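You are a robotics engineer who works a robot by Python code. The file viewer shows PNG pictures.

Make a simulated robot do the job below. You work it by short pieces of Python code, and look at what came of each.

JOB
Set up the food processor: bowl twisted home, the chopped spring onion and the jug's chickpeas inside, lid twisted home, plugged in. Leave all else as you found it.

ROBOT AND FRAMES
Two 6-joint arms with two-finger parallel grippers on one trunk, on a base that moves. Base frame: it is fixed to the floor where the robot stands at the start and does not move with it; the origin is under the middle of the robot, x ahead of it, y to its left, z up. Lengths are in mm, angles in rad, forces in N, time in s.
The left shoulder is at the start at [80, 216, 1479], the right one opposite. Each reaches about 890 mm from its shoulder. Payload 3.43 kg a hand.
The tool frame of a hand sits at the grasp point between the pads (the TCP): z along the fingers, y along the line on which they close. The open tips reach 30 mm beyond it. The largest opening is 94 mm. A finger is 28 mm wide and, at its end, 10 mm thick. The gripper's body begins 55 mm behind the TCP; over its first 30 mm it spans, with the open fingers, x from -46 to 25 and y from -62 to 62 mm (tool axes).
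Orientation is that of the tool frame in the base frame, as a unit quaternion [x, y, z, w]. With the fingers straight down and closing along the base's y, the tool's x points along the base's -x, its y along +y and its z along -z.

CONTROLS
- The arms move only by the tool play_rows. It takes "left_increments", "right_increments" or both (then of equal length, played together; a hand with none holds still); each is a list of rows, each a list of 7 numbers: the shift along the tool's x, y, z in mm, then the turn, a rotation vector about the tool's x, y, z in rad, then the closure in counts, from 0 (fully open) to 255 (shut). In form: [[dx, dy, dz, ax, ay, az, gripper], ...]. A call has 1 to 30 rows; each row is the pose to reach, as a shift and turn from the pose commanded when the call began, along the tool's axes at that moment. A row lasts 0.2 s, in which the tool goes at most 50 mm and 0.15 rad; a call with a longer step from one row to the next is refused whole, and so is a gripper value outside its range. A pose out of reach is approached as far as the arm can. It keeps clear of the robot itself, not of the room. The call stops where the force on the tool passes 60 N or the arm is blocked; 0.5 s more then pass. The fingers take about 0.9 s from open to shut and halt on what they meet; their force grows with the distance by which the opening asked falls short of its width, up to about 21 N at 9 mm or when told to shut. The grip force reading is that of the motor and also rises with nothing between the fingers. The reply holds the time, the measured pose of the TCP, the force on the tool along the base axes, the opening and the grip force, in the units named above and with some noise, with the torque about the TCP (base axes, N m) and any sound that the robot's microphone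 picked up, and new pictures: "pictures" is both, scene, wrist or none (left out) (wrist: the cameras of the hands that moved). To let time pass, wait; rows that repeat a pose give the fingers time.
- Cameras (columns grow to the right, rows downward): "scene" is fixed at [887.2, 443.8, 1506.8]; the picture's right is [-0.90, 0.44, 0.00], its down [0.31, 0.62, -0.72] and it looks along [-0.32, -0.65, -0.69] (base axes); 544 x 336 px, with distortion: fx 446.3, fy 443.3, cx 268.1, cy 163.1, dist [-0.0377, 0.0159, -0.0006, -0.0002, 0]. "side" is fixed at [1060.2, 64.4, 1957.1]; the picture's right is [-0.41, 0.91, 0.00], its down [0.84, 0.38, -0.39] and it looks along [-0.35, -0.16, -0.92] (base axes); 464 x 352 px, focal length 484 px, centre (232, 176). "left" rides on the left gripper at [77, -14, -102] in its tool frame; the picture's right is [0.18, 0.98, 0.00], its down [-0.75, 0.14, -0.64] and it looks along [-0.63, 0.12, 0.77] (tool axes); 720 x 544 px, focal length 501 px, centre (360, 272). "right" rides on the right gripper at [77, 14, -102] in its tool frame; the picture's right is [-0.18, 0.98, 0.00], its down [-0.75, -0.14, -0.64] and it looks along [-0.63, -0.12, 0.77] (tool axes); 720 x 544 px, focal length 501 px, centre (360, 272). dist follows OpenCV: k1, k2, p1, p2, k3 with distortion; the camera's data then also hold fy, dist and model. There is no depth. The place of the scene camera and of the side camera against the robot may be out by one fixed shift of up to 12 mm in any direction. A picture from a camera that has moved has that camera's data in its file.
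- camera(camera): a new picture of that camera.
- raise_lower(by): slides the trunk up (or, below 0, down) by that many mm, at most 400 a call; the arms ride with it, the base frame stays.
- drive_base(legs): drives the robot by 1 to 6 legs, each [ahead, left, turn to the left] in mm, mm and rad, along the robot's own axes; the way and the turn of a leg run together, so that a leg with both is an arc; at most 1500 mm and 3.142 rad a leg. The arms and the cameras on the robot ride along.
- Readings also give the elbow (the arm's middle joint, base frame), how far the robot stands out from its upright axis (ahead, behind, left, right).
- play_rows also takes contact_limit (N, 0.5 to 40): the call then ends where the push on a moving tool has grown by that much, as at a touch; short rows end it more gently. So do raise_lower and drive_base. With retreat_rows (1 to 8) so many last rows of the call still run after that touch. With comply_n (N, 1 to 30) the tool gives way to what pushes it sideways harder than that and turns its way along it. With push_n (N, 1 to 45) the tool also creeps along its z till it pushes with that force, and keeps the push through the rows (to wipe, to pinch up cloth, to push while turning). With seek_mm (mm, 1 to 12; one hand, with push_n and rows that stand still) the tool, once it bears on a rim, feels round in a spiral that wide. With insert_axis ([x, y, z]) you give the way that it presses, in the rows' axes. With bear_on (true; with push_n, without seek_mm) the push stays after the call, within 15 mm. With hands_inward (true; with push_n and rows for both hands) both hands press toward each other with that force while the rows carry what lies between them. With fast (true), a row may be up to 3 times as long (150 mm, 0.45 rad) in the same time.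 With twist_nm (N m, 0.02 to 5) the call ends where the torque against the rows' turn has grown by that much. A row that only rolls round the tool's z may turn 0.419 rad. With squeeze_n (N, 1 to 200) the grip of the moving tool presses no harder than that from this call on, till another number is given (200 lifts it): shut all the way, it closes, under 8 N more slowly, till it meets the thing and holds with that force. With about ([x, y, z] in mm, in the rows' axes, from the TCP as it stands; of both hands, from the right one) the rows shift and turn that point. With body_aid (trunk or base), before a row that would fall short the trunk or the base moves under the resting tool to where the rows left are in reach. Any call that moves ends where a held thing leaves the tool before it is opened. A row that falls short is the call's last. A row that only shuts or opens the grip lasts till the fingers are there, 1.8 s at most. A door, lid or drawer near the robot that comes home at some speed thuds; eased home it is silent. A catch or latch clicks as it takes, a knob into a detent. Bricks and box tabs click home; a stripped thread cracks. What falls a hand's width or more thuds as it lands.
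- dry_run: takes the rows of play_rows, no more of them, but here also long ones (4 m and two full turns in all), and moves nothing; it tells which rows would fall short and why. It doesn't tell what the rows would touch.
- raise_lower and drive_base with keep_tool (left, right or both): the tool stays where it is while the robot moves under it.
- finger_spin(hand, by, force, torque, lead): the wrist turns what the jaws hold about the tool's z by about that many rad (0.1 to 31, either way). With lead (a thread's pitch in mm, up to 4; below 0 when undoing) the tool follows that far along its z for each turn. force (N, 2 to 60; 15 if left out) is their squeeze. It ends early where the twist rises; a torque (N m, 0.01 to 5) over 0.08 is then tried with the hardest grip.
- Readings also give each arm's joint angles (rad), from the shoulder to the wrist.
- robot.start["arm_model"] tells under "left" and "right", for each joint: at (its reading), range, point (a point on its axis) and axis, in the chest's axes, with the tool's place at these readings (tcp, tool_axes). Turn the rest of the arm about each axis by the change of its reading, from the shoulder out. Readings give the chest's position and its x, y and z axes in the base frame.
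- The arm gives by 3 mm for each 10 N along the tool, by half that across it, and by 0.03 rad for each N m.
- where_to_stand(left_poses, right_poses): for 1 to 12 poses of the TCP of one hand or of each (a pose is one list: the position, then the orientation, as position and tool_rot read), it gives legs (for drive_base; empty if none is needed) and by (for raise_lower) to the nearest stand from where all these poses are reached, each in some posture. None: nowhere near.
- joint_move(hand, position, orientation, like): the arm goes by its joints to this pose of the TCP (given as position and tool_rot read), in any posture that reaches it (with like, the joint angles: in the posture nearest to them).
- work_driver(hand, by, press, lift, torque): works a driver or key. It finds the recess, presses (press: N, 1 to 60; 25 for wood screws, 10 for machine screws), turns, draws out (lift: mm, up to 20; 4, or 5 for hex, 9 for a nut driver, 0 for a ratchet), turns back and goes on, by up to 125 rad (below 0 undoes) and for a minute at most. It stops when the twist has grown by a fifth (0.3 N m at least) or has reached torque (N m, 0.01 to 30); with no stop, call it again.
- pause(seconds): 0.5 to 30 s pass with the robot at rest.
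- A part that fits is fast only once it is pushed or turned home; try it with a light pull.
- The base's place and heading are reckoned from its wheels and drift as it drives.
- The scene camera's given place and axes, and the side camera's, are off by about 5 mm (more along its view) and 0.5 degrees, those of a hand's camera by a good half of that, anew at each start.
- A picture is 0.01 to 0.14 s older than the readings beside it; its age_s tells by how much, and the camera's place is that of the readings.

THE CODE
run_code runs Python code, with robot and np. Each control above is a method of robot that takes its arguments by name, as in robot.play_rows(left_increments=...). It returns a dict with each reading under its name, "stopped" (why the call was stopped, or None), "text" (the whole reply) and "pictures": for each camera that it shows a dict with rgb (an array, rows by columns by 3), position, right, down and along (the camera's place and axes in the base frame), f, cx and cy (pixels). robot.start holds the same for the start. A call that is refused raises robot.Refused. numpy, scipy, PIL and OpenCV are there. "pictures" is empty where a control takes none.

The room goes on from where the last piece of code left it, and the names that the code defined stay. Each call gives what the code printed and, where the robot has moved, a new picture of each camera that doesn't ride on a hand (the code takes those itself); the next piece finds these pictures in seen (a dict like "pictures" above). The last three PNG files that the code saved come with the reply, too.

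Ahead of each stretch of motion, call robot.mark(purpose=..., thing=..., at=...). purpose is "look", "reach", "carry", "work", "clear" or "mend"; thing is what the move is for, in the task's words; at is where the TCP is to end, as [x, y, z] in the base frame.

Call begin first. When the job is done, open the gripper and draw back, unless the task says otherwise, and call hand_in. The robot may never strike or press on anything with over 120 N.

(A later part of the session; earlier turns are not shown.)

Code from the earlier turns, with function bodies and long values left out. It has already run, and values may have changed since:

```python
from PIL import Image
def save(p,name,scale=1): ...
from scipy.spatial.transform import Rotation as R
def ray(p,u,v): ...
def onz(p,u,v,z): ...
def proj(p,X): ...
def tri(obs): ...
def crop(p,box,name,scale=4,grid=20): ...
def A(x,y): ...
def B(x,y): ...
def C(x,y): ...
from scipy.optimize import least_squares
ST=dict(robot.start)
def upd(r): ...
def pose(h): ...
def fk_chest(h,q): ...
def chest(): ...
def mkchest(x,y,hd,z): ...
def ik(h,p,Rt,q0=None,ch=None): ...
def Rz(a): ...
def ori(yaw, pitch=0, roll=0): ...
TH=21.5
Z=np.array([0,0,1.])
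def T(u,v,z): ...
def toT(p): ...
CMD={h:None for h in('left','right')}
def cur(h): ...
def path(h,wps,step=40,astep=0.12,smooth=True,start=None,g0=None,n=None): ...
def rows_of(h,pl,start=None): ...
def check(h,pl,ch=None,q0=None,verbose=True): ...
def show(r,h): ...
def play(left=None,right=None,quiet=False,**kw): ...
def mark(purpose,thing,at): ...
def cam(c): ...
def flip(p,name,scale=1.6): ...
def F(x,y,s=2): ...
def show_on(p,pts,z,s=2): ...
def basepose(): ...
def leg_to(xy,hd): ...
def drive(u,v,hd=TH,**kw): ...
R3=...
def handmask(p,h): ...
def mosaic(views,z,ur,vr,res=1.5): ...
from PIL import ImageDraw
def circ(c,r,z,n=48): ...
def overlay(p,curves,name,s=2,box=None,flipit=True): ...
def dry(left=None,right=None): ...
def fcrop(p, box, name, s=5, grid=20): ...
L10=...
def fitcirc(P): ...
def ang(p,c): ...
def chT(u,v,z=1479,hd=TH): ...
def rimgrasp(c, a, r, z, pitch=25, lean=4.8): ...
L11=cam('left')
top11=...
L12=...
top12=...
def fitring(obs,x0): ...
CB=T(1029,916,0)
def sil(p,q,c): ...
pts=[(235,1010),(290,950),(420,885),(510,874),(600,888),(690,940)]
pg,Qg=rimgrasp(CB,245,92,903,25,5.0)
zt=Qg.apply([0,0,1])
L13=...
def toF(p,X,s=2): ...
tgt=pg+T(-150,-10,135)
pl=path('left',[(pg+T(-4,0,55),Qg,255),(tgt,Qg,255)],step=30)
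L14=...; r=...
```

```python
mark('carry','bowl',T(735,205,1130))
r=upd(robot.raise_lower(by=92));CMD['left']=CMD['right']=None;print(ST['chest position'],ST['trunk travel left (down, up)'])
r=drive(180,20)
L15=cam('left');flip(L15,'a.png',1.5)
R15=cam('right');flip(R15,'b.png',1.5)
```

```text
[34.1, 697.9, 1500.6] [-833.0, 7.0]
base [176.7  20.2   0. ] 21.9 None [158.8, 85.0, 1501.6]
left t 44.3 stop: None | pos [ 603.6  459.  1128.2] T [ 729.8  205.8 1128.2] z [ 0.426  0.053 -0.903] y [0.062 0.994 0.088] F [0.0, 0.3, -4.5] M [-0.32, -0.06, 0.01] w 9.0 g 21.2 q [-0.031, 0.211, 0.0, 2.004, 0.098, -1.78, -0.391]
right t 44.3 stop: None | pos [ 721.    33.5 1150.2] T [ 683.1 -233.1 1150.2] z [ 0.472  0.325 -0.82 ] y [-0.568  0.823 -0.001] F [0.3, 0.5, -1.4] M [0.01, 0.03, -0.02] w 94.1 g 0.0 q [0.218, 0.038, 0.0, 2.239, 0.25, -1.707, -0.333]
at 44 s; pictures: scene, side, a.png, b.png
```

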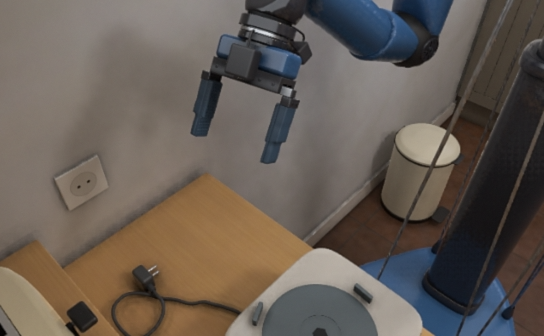

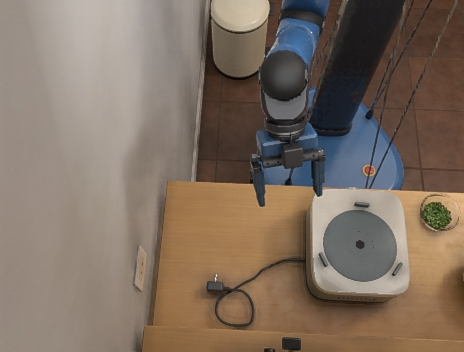

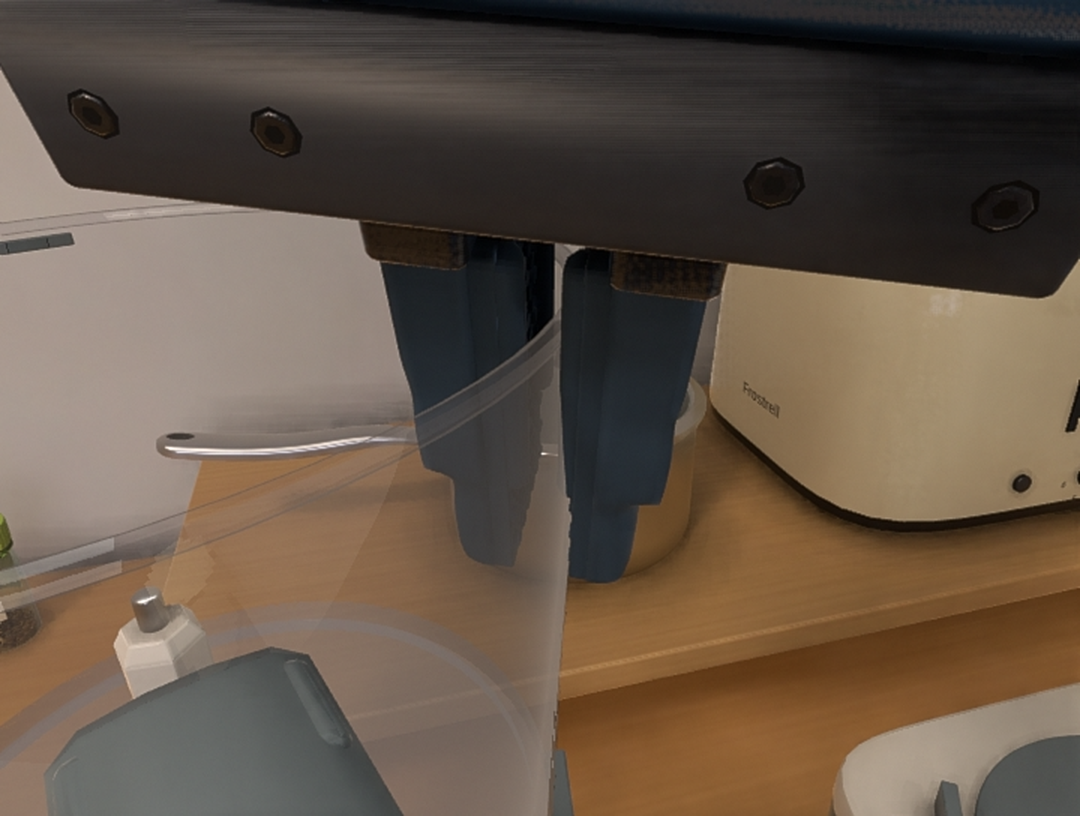

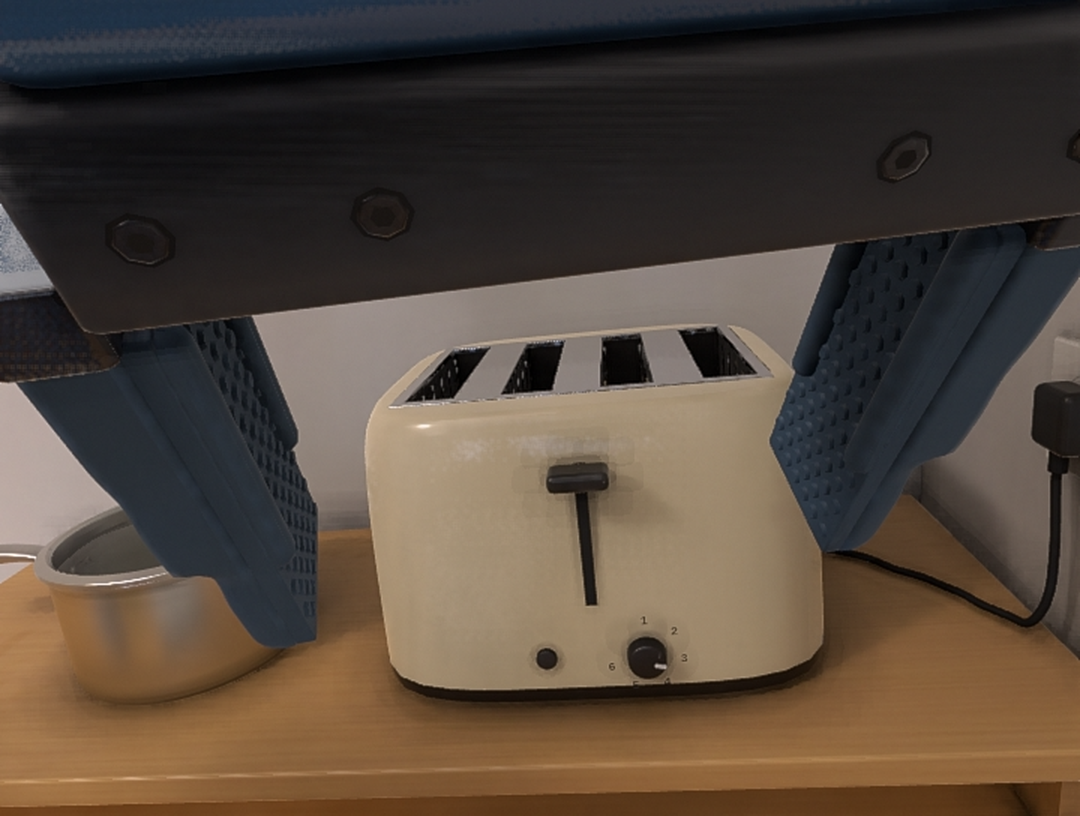

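```python
S2,D2=seen['scene'],seen['side']
def fingers(h,w=None):
    p,Q=pose(h);w=ST[h+'_width'] if w is None else w
    out=[]
    for s in(1,-1):
        out.append([p+Q.apply([x,s*y,30]) for x,y in((-14,w/2),(14,w/2),(14,w/2+10),(-14,w/2+10),(-14,w/2))])
    return out
overlay(S2,fingers('right'),'a.png',8,box=(170,60,320,180),flipit=False)
overlay(D2,fingers('right'),'b.png',12,box=(235,130,345,220),flipit=False)
overlay(R15,fingers('right'),'c.png',2)
```

```text
at 44 s; pictures: a.png, b.png, c.png
```

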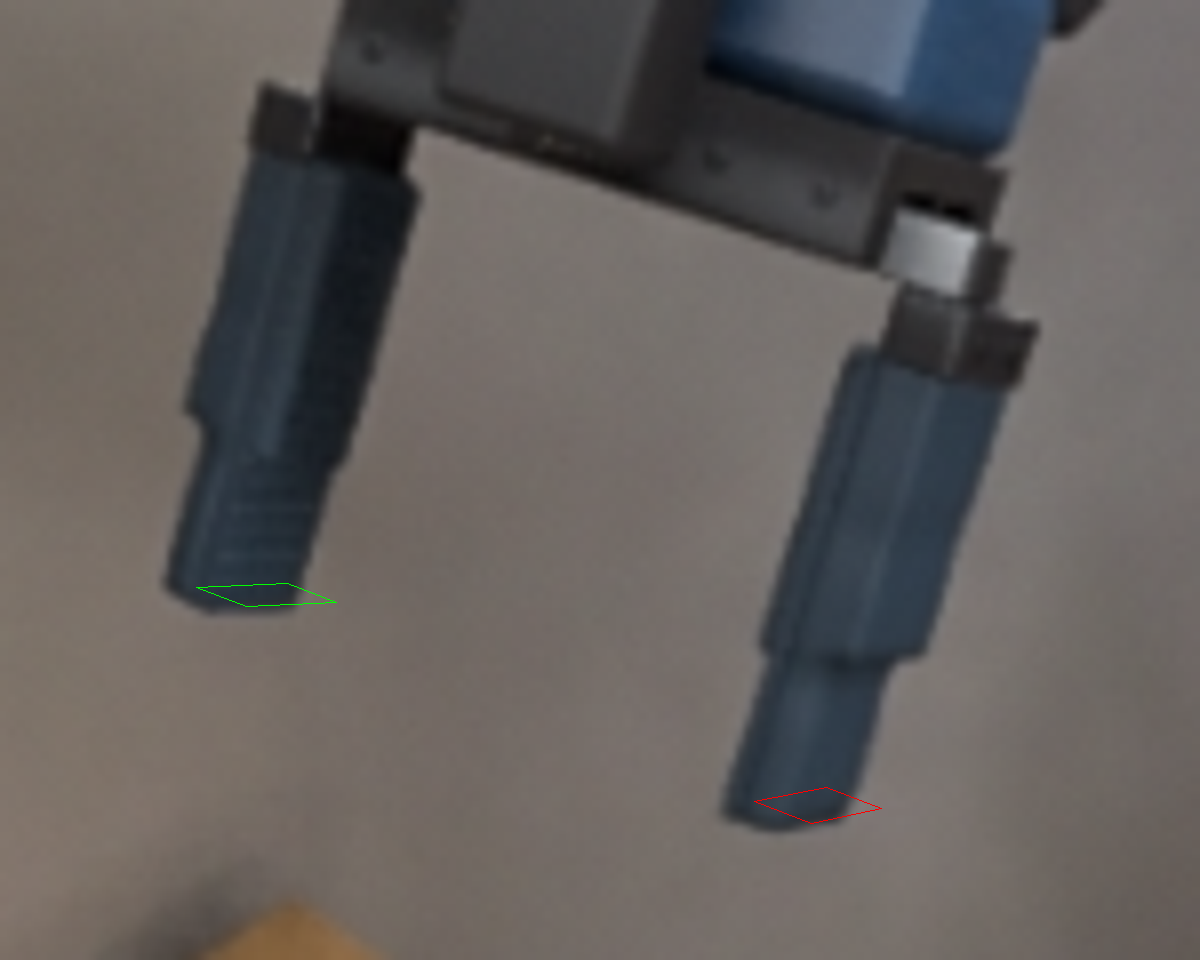

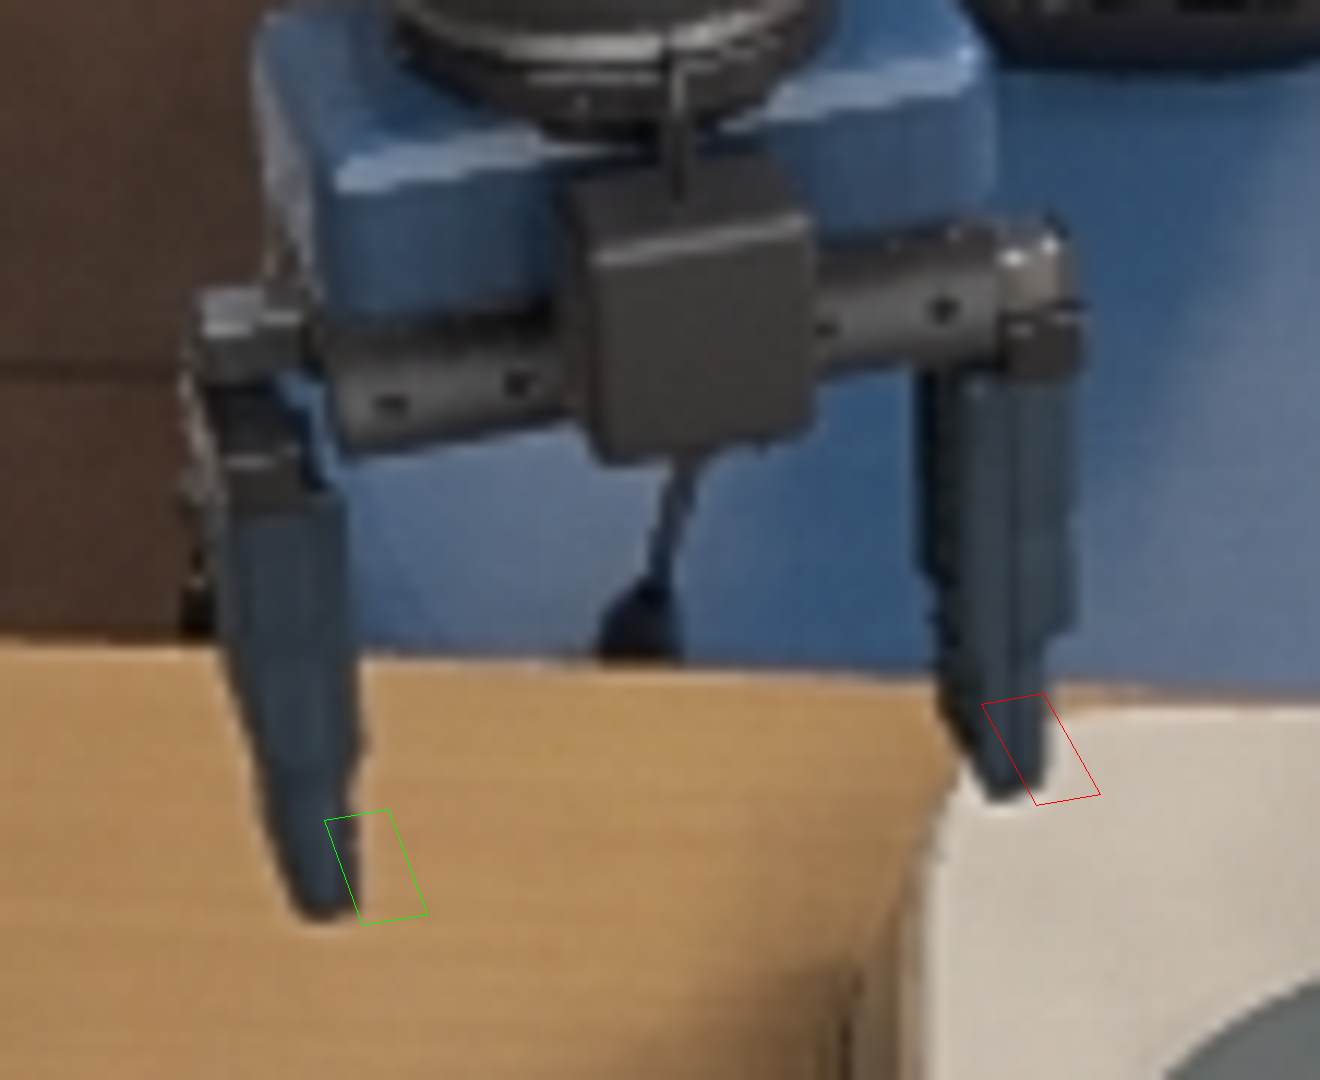

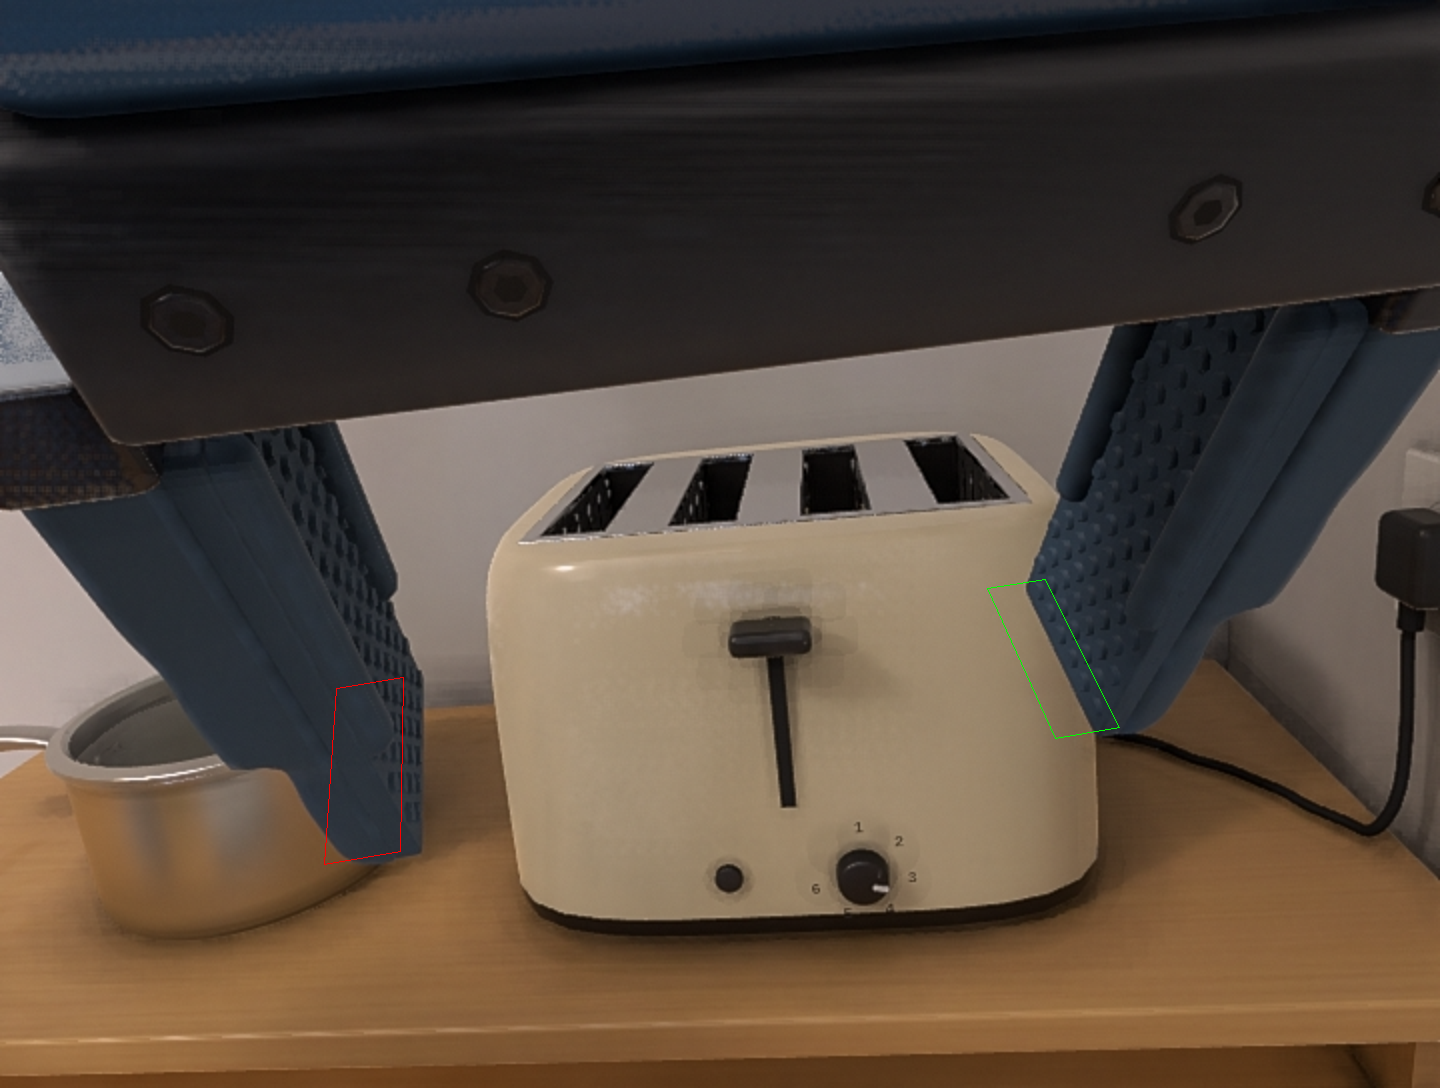

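```python
def mount(p,h,st):
    P,Q=np.array(st[h+'_position']),R.from_quat(st[h+'_tool_rot'])
    M=np.c_[p['right'],p['down'],p['along']]
    return Q.inv().apply(p['position']-P),Q.inv().as_matrix()@M
MN={}
for h in('left','right'):
    ms=[]
    for i in range(4):
        rr=robot.camera(camera=h);
        st=rr if h+'_position' in rr else ST
        ms.append(mount(rr['pictures'][h],h,st))
    MN[h]=(np.mean([m[0] for m in ms],0),R.from_matrix([m[1] for m in ms]).mean().as_matrix())
    print(h,[m[0].round(1) for m in ms],MN[h][1].round(4))
print(rr.keys())
im=Image.new('RGB',(1440,1080))
def patch(p,xy,n=30,s=6):
    x,y=xy[0]/2,xy[1]/2
    b=(int(x)-n,int(y)-n,int(x)+n,int(y)+n)
    a=np.array(Image.fromarray(p['rgb']).rotate(180).crop(b).resize((2*n*s,2*n*s),Image.BICUBIC)).astype(float)
    a=Image.fromarray((255*(a/255)**0.6).astype(np.uint8));d=ImageDraw.Draw(a);cx,cy=(x-b[0])*s,(y-b[1])*s
    d.line([cx-8,cy,cx+8,cy],fill=(255,0,0));d.line([cx,cy-8,cx,cy+8],fill=(255,0,0));return a
lst=[(L10,(405,708)),(L10,(467,568)),(L10,(1067,822)),(L10,(1061,653)),(L12,(527,726)),(L12,(576,581)),(L12,(931,795)),(L10,(1032,244)),(R3,(422,854)),(R3,(423,672)),(R3,(1098,734)),(R3,(1028,588))]
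for i,(p,q) in enumerate(lst): im.paste(patch(p,q),((i%4)*360,(i//4)*360))
im.save('a.png')
```

```text
left [array([  75.7,  -15.1, -103. ]), array([  75.7,  -15.1, -103. ]), array([  75.7,  -15.1, -103. ]), array([  75.7,  -15.1, -103. ])] [[ 0.1857 -0.7532 -0.631 ]
 [ 0.9826  0.1424  0.1193]
 [ 0.     -0.6422  0.7665]]
right [array([  76.2,   14.7, -100.8]), array([  76.2,   14.7, -100.8]), array([  76.2,   14.7, -100.8]), array([  76.2,   14.7, -100.8])] [[-0.1828 -0.753  -0.6322]
 [ 0.9831 -0.14   -0.1176]
 [ 0.     -0.643   0.7659]]
dict_keys(['stopped', 'text', 'taken', 'pictures'])
at 44 s; pictures: a.png
```

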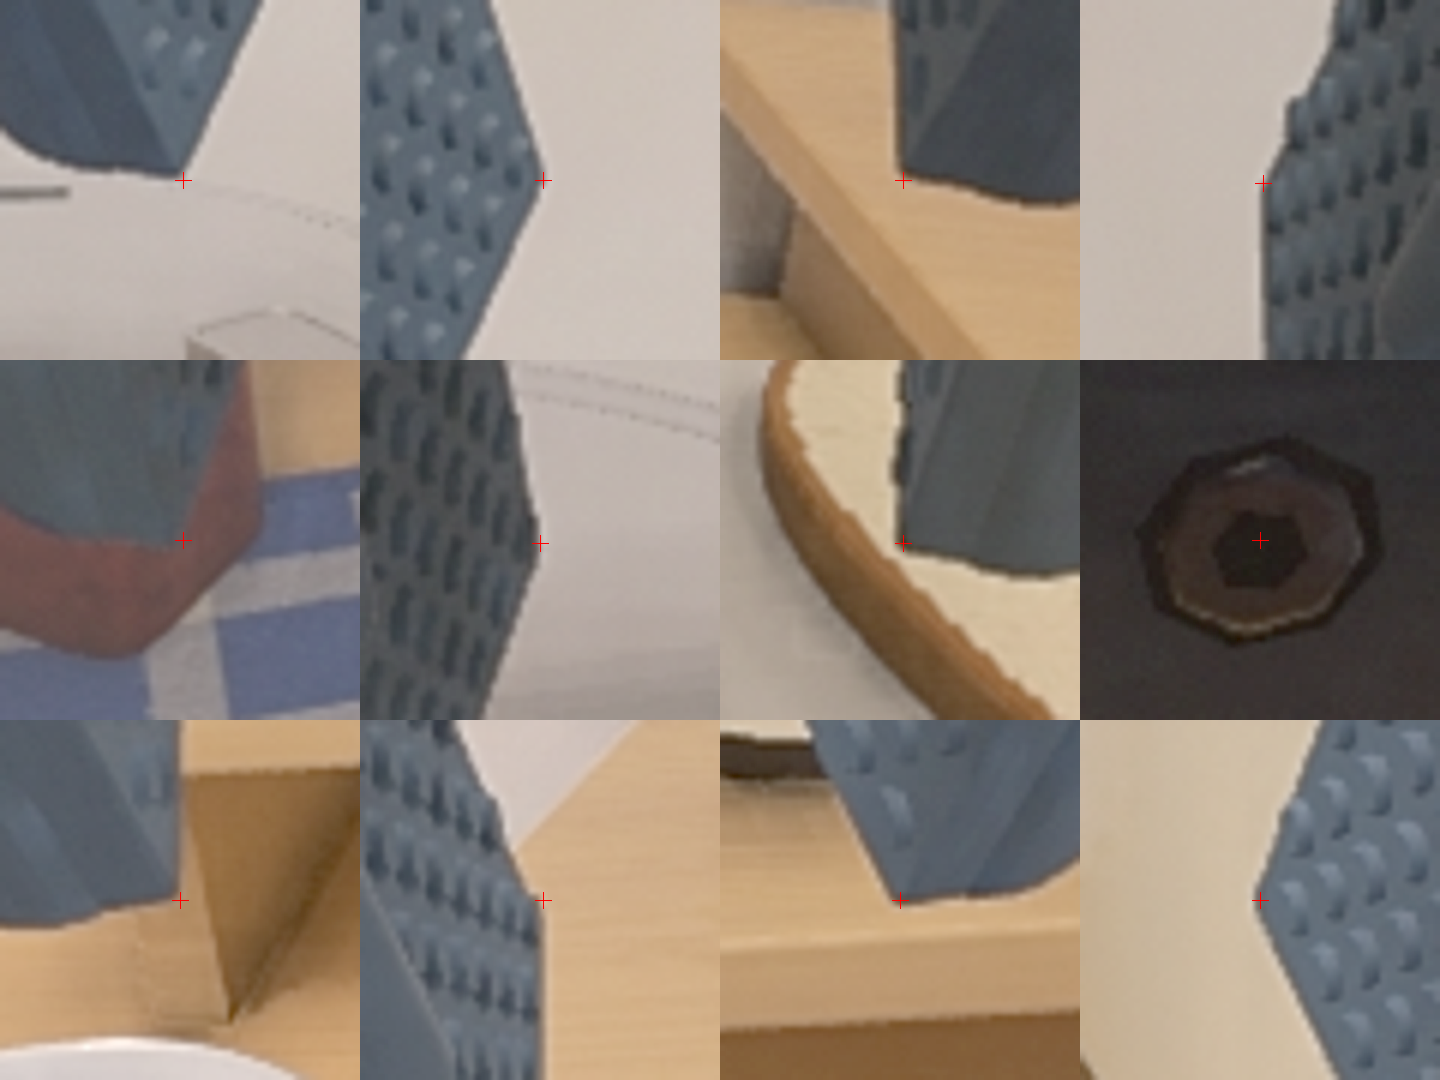

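```python
def nomM(s):
    al=np.array([-0.6315,s*0.1188,0.7662]);al/=np.linalg.norm(al)
    rt=np.array([s*0.1849,0.9828,0]);rt-=al*(rt@al);rt/=np.linalg.norm(rt)
    return np.array([76.8,-s*14.4,-102]),np.c_[rt,np.cross(al,rt),al]
NOM={'left':nomM(1),'right':nomM(-1)}
OBS={'left':[('t',1,1,93.8,(404,707)),('t',-1,1,93.8,(467,568)),('t',1,-1,93.8,(1067,821)),('t',-1,-1,93.8,(1061,652)),('t',1,1,53.1,(526,728)),('t',-1,1,53.1,(575,581)),('t',1,-1,53.1,(931,796)),
 ('s',1,1,0,(124,151)),('s',0,1,0,(368,177)),('s',0,-1,0,(1032,244)),('s',1,-1,0,(1340,275))],
 'right':[('t',1,1,94.1,(422,854)),('t',-1,1,94.1,(423,672)),('t',1,-1,94.1,(1098,735)),('t',-1,-1,94.1,(1027,588)),('s',1,1,0,(187,320)),('s',0,1,0,(510,285)),('s',0,-1,0,(1205,208))]}
def camtool(h,c):
    t,M=NOM[h];M2=R.from_rotvec(c[:3]).as_matrix()@M
    return dict(position=t+c[3:6],right=M2[:,0],down=M2[:,1],along=M2[:,2],f=500.7,cx=359.5,cy=271.5)
def fres(x):
    g=x[12:];out=[]
    for i,h in enumerate(('left','right')):
        c=x[6*i:6*i+6];p=camtool(h,c)
        for k,a,s,w,q in OBS[h]:
            X=[a*g[0],s*(w/2+g[1]),g[2]] if k=='t' else [g[3],s*g[5+a],g[4]]
            out+=list((proj(p,X)[0]-F(*q))/0.6)
        out+=list(c[:3]/0.004)+list(c[3:]/2.0)
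    out+=[(g[0]-14)/1,(g[2]-30)/0.7]
    return np.array(out)
s=least_squares(fres,np.r_[np.zeros(12),14,1,30,14,-65,25,45]);print(s.x.round(4),s.fun.round(1))
CAL={'left':s.x[:6].copy(),'right':s.x[6:12].copy()}
def fix(p,h):
    """corrected camera from a raw hand picture"""
    t,M=NOM[h];Mw=np.c_[p['right'],p['down'],p['along']];Q=R.from_matrix(Mw@M.T);P=p['position']-Q.apply(t)
    c=camtool(h,CAL[h]);o=dict(c);o['rgb']=p['rgb'];o['position']=P+Q.apply(c['position'])
    for k in('right','down','along'): o[k]=Q.apply(c[k])
    o['tcp']=P;o['Q']=Q;o['h']=h;o['raw']=p
    return o
def hcam(h): return fix(cam(h),h)
```

```text
[-3.20000e-03  1.90000e-03  9.00000e-04  9.25020e+00  8.43300e-01
 -5.24870e+00 -3.40000e-03  2.00000e-03 -6.40000e-03  2.84430e+00
  4.94000e+00 -4.72720e+00  1.48456e+01  4.53560e+00  3.12220e+01
  2.66159e+01 -6.98100e+01  2.29229e+01  4.18515e+01] [ 0.8 -1.2 -0.2  2.6 -0.3  0.8 -0.1 -0.9 -0.1 -0.9 -2.6 -0.3  3.2 -0.4
  0.4 -0.9 -0.2  0.2 -0.1  0.4 -0.4  0.3 -0.8  0.5  0.2  4.6  0.4 -2.6
  1.6  2.4  0.9 -4.1 -1.1 -0.3 -0.6  2.3 -0.5  0.1  0.2  0.3  0.  -0.6
 -0.8  0.5 -1.6  1.4  2.5 -2.4  0.8  1.7]
at 44 s; pictures: none, as the robot has not moved
```

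```python
def fres(x):
    g=x[12:15];sc=x[15:].reshape(4,3);out=[]
    for i,h in enumerate(('left','right')):
        c=x[6*i:6*i+6];p=camtool(h,c)
        for k,a,s,w,q in OBS[h]:
            X=[a*g[0],s*(w/2+g[1]),g[2]] if k=='t' else sc[a+(2 if s<0 else 0)]
            out+=list((proj(p,X)[0]-F(*q))/0.6)
        out+=list(c[:3]/0.004)+list(c[3:]/2.0)
    out+=[(g[0]-14)/1,(g[2]-30)/0.7,(sc[:,0]-sc[0,0])@[0,1,0,0]/.3,(sc[2,0]-sc[0,0])/.3,(sc[3,0]-sc[0,0])/.3]
    return np.array(out)
s=least_squares(fres,np.r_[np.zeros(12),14,1,30,20,20,-65,20,40,-65,20,-20,-65,20,-40,-65]);np.set_printoptions(suppress=True,linewidth=200);print(s.x.round(4),s.fun.round(1))
for h in OBS:
    p=camtool(h,np.zeros(6))
    for k,a,s_,w,q in OBS[h]:
        if k=='t': print(h,a,s_,w,onz(p,*F(*q),30).round(1))
```

```text
[  0.0005   0.0019   0.003    9.1994   1.62    -5.1893   0.0005   0.002   -0.0044   2.7497   5.7253  -4.5755  14.8319   4.4986  31.1962  26.4786  23.4569 -69.5931  26.3438  42.4495 -69.5106  26.5611
 -22.4152 -69.7963  26.4786 -41.3967 -69.735 ] [ 0.8 -1.2  0.   2.8 -0.6  0.8 -0.1 -1.  -0.5 -1.  -2.6 -0.2  2.8 -0.5  0.4 -0.6 -0.1  0.1 -0.2  0.6 -0.   0.   0.1  0.5  0.7  4.6  0.8 -2.6  1.1  2.4  0.8 -4.  -1.2 -0.2 -0.6  2.1 -0.2  0.5  0.1
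 -0.   0.1 -0.6  0.1  0.5 -1.1  1.4  2.9 -2.3  0.8  1.7 -0.4  0.3 -0. ]
left 1 1 93.8 [ 8.5 47.1 30. ]
left -1 1 93.8 [-18.9  47.   30. ]
left 1 -1 93.8 [  8.7 -50.9  30. ]
left -1 -1 93.8 [-20.1 -50.9  30. ]
left 1 1 53.1 [ 8.5 27.9 30. ]
left -1 1 53.1 [-19.6  28.4  30. ]
left 1 -1 53.1 [  8.4 -32.   30. ]
right 1 1 94.1 [14.8 44.1 30. ]
right -1 1 94.1 [-15.   44.1  30. ]
right 1 -1 94.1 [ 14.7 -54.3  30. ]
right -1 -1 94.1 [-13.2 -54.4  30. ]
at 44 s; pictures: none, as the robot has not moved
```

```python
def fres(x):
    g=x[12:16];sc=x[16:];out=[]
    for i,h in enumerate(('left','right')):
        c=x[6*i:6*i+6];p=camtool(h,c)
        for k,a,s,w,q in OBS[h]:
            X=[a*g[0],s*(w/2+(g[1] if w>90 else g[3])),g[2]] if k=='t' else [sc[0],s*sc[2+a],sc[1]]
            out+=list((proj(p,X)[0]-F(*q))/0.6)
        out+=list(c[:3]/0.004)+list(c[3:]/2.0)
    out+=[(g[0]-14)/0.5,(g[2]-30)/0.5,(g[1]-1.5)/1.0]
    return np.array(out)
s=least_squares(fres,np.r_[np.zeros(12),14,1,30,2,22,-65,22,41]);print(s.x.round(4),s.fun.round(1))
CAL={'left':s.x[:6].copy(),'right':s.x[6:12].copy()}
L11f,L12f,L13f,L14f,L15f=[fix(p,'left') for p in(L11,L12,L13,L14,L15)]
x,e,sd=fitring([(L11f,[F(*q) for q in top11]),(L12f,[F(*q) for q in top12])],np.r_[T(1042,912,916),97]);print(toT(x[:3]),x[3],e,sd)
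X,e=tri([(L11f,*F(928,1035)),(L12f,*F(412,896))]);print('post',toT(X),e)
```

```text
[ -0.0034   0.0016   0.0005   4.5807   1.5784   0.9896  -0.0036   0.0015  -0.0065  -1.4775   3.8306   1.5068  14.0342   1.5708  29.844    3.2036  25.293  -65.7025  21.624   39.4855] [-0.3 -1.3 -1.2  2.6  0.4  0.9  0.4 -0.8  1.7 -0.5 -1.   0.   0.8 -0.8  0.2 -0.9 -0.3  0.2 -0.   0.3 -0.3  0.3 -0.8  0.4  0.1  2.3  0.8  0.5  0.9  2.4  0.2 -4.1 -0.4 -0.5  0.   2.1 -0.3  0.1  0.2
  0.3 -0.1 -0.6 -0.9  0.4 -1.6 -0.7  1.9  0.8  0.1 -0.3  0.1]
[1026.1  920.6  921.3] 95.41393981229716 3.3809086722940056 1.7548998869784584
post [1029.5  920.3  853.1] [0.8, 0.8]
at 44 s; pictures: none, as the robot has not moved
```

```python
def enh(p,box,name,s=4,lo=1,hi=99):
    a=np.array(Image.fromarray(p['rgb']).rotate(180).crop(box)).astype(float)
    l,h=np.percentile(a,lo),np.percentile(a,hi);a=np.clip((a-l)/(h-l),0,1)*255
    im=Image.fromarray(a.astype(np.uint8));im=im.resize((int(im.width*s),int(im.height*s)),Image.BICUBIC);im.save(name)
    return lambda x,y:(720-(box[0]+x/s)-0.5,544-(box[1]+y/s)-0.5)
g15=enh(L15,(0,270,400,544),'a.png',3.6,20,99.5)
g12=enh(L12,(60,400,420,544),'b.png',4,2,99.5)
```

```text
at 44 s; pictures: a.png, b.png
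```

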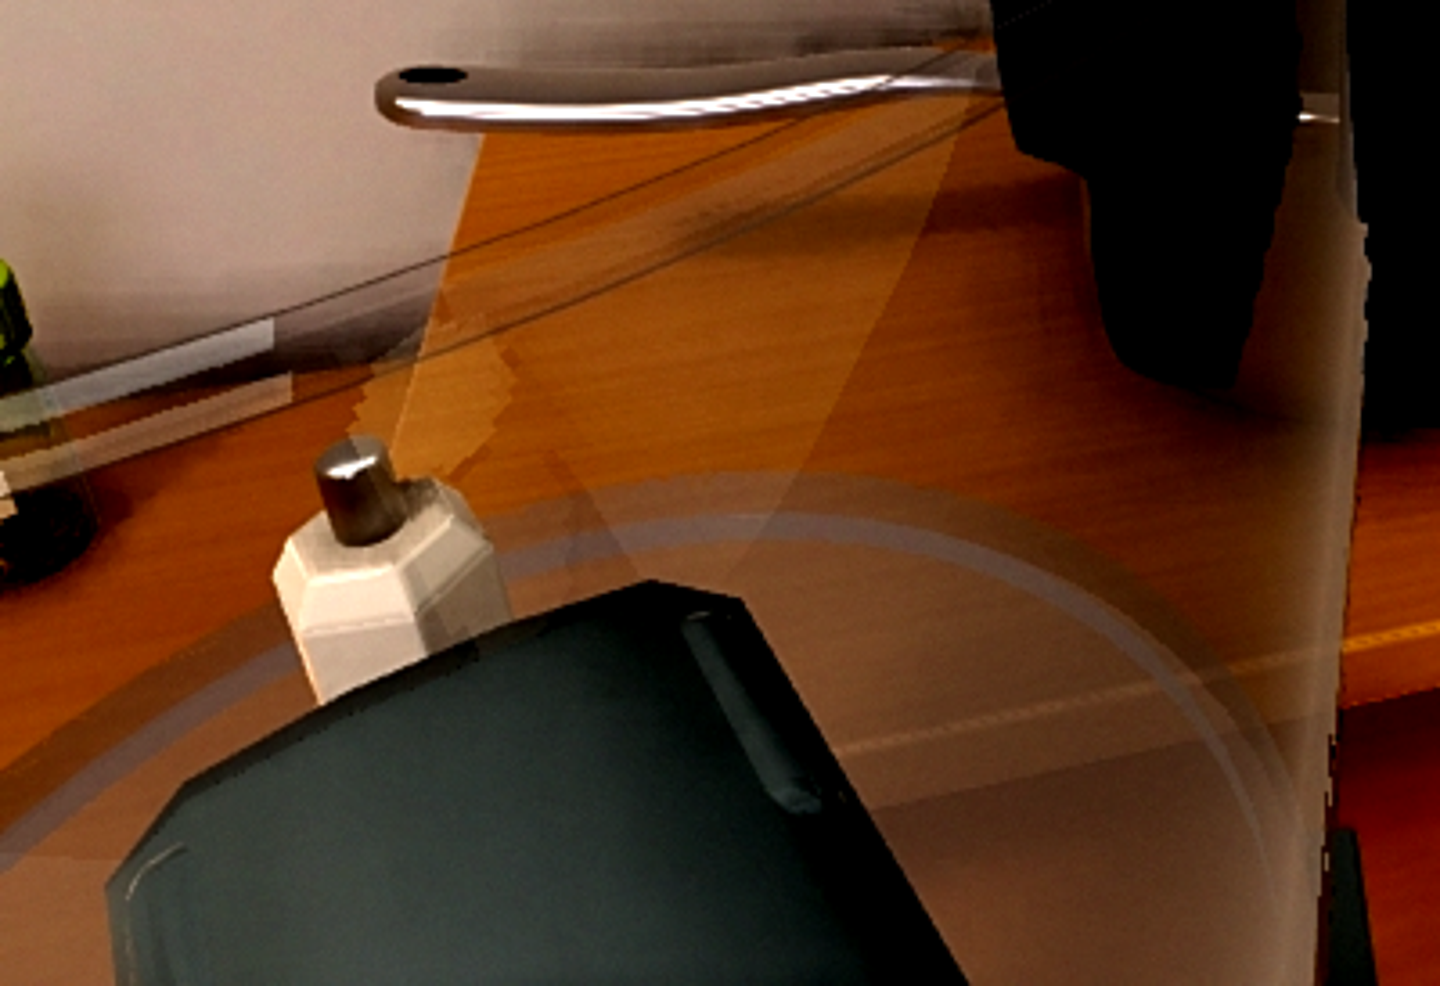

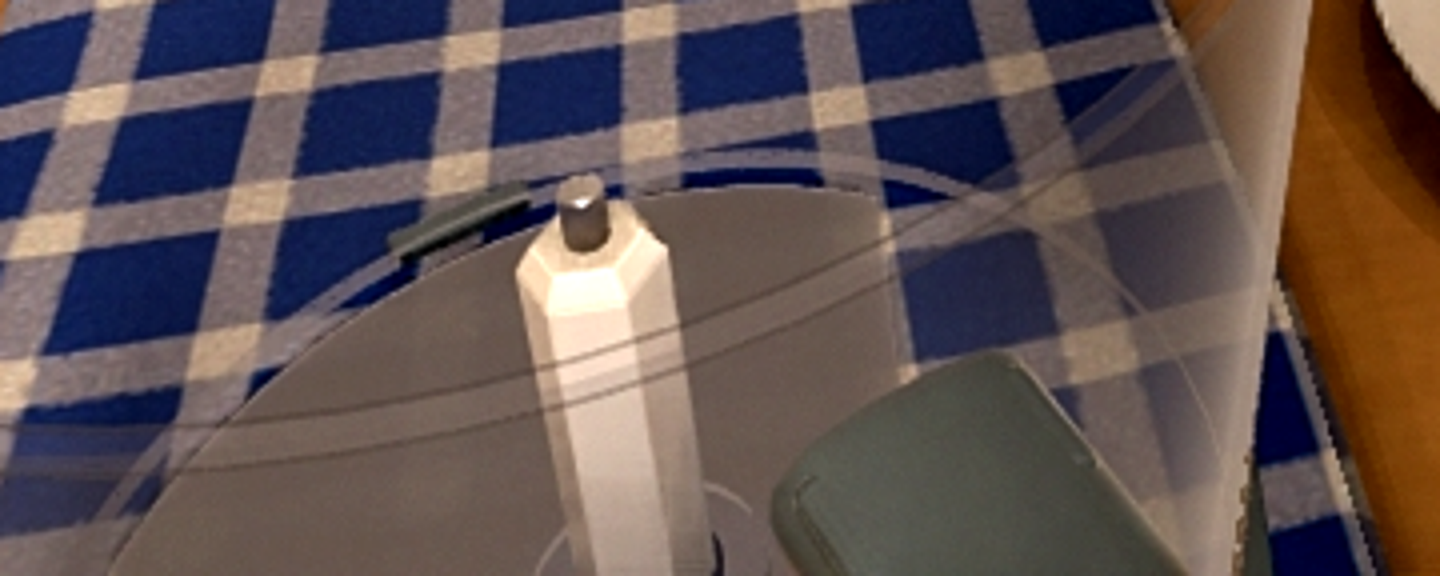

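```python
def ringres(p,pts,c,n,r):
    out=[]
    for q in pts:
        o,d=ray(p,*q);t=((c-o)@n)/(d@n);X=o+d*t;v=X-c;nn=v/np.linalg.norm(v);tg=np.cross(n,nn);m=np.cross(tg,d);m/=np.linalg.norm(m)
        out.append((np.linalg.norm(v)-r)*abs(m@nn)/t*500)
    return out
band12=[g12(*q) for q in[(100,515),(160,420),(290,312),(380,258),(620,165),(740,148),(860,155),(980,192),(1100,270)]]
band15=[g15(*q) for q in[(0,840),(130,735),(280,645),(510,550),(640,518),(770,513),(900,528),(1020,565),(1130,635),(1220,730),(1270,840)]]
rim15=[g15(*q) for q in[(0,485),(290,403),(600,292),(800,200),(980,112)]]+[F(0,297),F(140,280),F(650,540),F(720,483)]
def res(x):
    c=np.r_[x[:2],0];zr,rr,zp,zb,rb=x[2:7];lug=x[7:10]
    out=ringres(L11f,[F(*q) for q in top11],c+zr*Z,Z,rr)+ringres(L12f,[F(*q) for q in top12],c+zr*Z,Z,rr)+ringres(L12f,band12,c+zb*Z,Z,rb)
    out+=list(proj(L11f,c+zp*Z)[0]-F(928,1034))+list(proj(L12f,c+zp*Z)[0]-g12(581,187))
    out+=list(proj(L11f,lug)[0]-F(863,825))+list(proj(L12f,lug)[0]-F(306,549))
    Q=R.from_rotvec(x[10:13]);o=x[13:16];n=Q.apply(Z)
    W=lambda X:o+Q.apply(X-c-zr*Z)
    out+=ringres(L15f,rim15,o,n,rr)+ringres(L15f,band15,W(c+zb*Z),n,rb)+list(proj(L15f,W(c+zp*Z))[0]-g15(350,453))+list(proj(L15f,W(lug))[0]-F(97,318))
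    out+=[(rb-(rr-(zr-zb)*0.0875-1.5))/1.0]
    return np.array(out)
p15,Q15=L15f['tcp'],L15f['Q']
x0=np.r_[CB[:2],923,95,855,785,83,T(1118,940,918),0,0,0,CB+923*Z+p15-pg]
s=least_squares(res,x0,loss='soft_l1');x=s.x;print(toT(np.r_[x[:2],0]),x[2:7].round(1),'rot deg',np.degrees(toT(x[10:13]*1000)/1000).round(2),toT(x[13:16]),np.abs(s.fun).max().round(1),s.fun.std().round(2));print(s.fun.round(1))
HB=x[2]-x[5]+3
Qb=R.from_rotvec(x[10:13])*Rz(TH+200.7)   # bowl frame: x toward the handle
ob=x[13:16]-HB*Qb.apply(Z)
GB=(Qb.inv().apply(p15-ob),Qb.inv()*Q15);print(HB,GB[0],GB[1].apply([0,0,1]))
```

```text
[1029.9  920.9    0. ] [920.5  97.5 855.3 783.5  83.4] rot deg [-2.1   1.53 -5.11] [ 770.   291.1 1142.3] 12.4 2.99
[-3.8 -5.2 -4.  -2.3 -2.9 -3.7 -3.8 -1.2  0.9  1.6  1.   2.   2.3  1.8  0.9  1.2  1.5  2.   0.1 -1.5 -1.3  1.2  2.9  0.9 -1.1 -0.2 -0.1  0.   1.   3.3  1.7  0.7  0.5  0.8  0.8  0.2  0.2  0.7  2.8
  0.4  0.7 -6.3  1.9  0.6  0.1 -1.1  1.2  1.9  0.  -0.2 12.1 12.4 -0.4 -1.  -3.3 -1.5 -0.7  0.5  1.4  0.1 -1.  -1.3 -1.9 -0.4 -0.1  1.7 -8.9 -0.1 -0.5 -0.7]
139.9843806118671 [ 61.18523815  71.84993808 122.96833317] [-0.40418556  0.1906127  -0.89459535]
at 44 s; pictures: none, as the robot has not moved
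```

```python
def bowlpose(o,phi):
    Q=Rz(TH+phi);return np.array(o)+Q.apply(GB[0]),Q*GB[1]
SEAT=T(721,-45,890)
ph,Qh=bowlpose(SEAT+42*Z,215)
print(toT(ph),toT(pose('left')[0]))
pr,Qr=T(625,-335,1010),ori(TH+72,30)
plr=path('right',[(T(660,-320,1090),ori(TH+40,33)),(pr,Qr)])
pll=path('left',[(ph+T(10,90,60),Qh,255),(ph,Qh,255)],step=28)
pll=[(*cur('left'),255)]*0+pll
check('right',plr);check('left',pll);r=dry(left=pll,right=plr)
for phi in(245,215,180,150,120,90):
    p,Q=bowlpose(SEAT,phi);q,e=ik('left',p,Q,np.array([-0.7,0.4,0,1.3,0,-1.3,0]));print(' ',phi,q.round(2),round(e,1))
q,e=ik('right',pr,Qr);cp,cR=chest();print([toT(cp+cR@x) for x in fk_chest('right',q)[2]])
```

```text
[ 712.1 -139.  1055. ] [ 729.8  205.8 1128.2]
right n 11 ik worst 0.0 jump 0.17 end [ 0.63  0.15  0.    1.65  0.54 -1.93 -1.72] min [ 0.26  0.03  0.    1.65  0.29 -1.93 -1.72] max [ 0.63  0.15  0.    2.22  0.58 -1.71 -0.4 ]
left n 15 ik worst 0.0 jump 0.1 end [-0.83  0.54  0.    1.24 -0.38 -1.52  0.66] min [-0.83  0.21  0.    1.24 -0.38 -1.77 -0.36] max [-0.06  0.54  0.    2.    0.08 -1.52  0.66]
DRY: every row is in reach
  245 [-0.78  0.9   0.    0.43 -0.48 -1.32  1.29] 0.0
  215 [-0.83  0.53  0.    1.12 -0.39 -1.4   0.71] 0.0
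  180 [-0.78  0.27  0.    1.53 -0.15 -1.36  0.04] 0.0
  150 [-0.64  0.13  0.    1.71  0.15 -1.4  -0.62] 0.0
  120 [-0.45  0.14  0.    1.7   0.39 -1.59 -1.28] 0.0
  90 [-0.32  0.28  0.    1.51  0.47 -1.83 -1.89] 0.0
[array([ 260.3, -194. , 1603.9]), array([ 260.2, -194.1, 1502. ]), array([ 273.6, -203.9, 1394.6]), array([ 334.9, -248.1, 1149.6]), array([ 422.4, -310.5, 1137.3]), array([ 593.3, -432.5, 1187.5]), array([ 604.1, -399.2, 1126.9])]
at 44 s; pictures: scene, side
```

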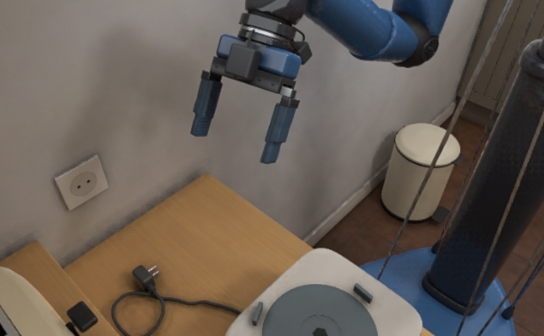

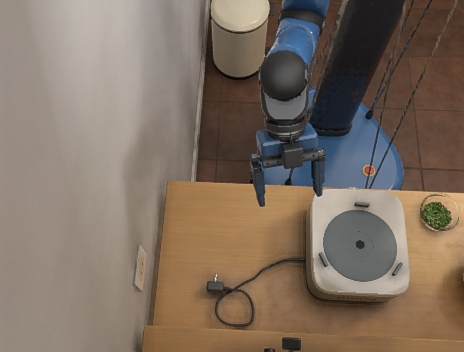

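```python
mark('carry','bowl',ph)
r=play(left=pll,right=plr)
L16=hcam('left');R16=hcam('right')
def bowlcurves(o,Q,H=None):
    H=HB if H is None else H
    return [o+Q.apply(circ([0,0],95.5,H,100)),o+Q.apply(circ([0,0],84,0,100))]
def bowlnow():
    p,Q=pose('left');Qb=Q*GB[1].inv();return p-Qb.apply(GB[0]),Qb
cv=bowlcurves(*bowlnow())+[circ(SEAT,83,890,100)]
overlay(L16,cv,'a.png',2);overlay(R16,cv,'b.png',2)
```

```text
left t 47.8 stop: None | pos [ 713.9  129.3 1056. ] T [ 711.6 -141.3 1056. ] z [ 0.384  0.228 -0.895] y [-0.269  0.955  0.128] F [0.4, -1.0, -3.9] M [-0.24, -0.12, -0.03] w 9.0 g 20.9 q [-0.826, 0.538, 0.0, 1.241, -0.382, -1.511, 0.66]
   left joints allow a turn about the tool's z of [3.665, -2.269]
   right joints allow a turn about the tool's z of [4.712, -1.222]
  text: ["left joints allow a turn about the tool's z of: [3.665, -2.269]", "right joints allow a turn about the tool's z of: [4.712, -1.222]"]
right t 47.8 stop: None | pos [ 704.1  -85.3 1011.6] T [ 623.8 -337.4 1011.6] z [-0.031  0.502 -0.864] y [-0.998 -0.058  0.002] F [-0.6, -0.3, 0.3] M [0.01, 0.03, 0.01] w 94.1 g 0.0 q [0.628, 0.157, 0.0, 1.653, 0.538, -1.93, -1.71]
   left joints allow a turn about the tool's z of [3.665, -2.269]
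   right joints allow a turn about the tool's z of [4.712, -1.222]
  text: ["left joints allow a turn about the tool's z of: [3.665, -2.269]", "right joints allow a turn about the tool's z of: [4.712, -1.222]"]
at 48 s; pictures: scene, side, a.png, b.png
```

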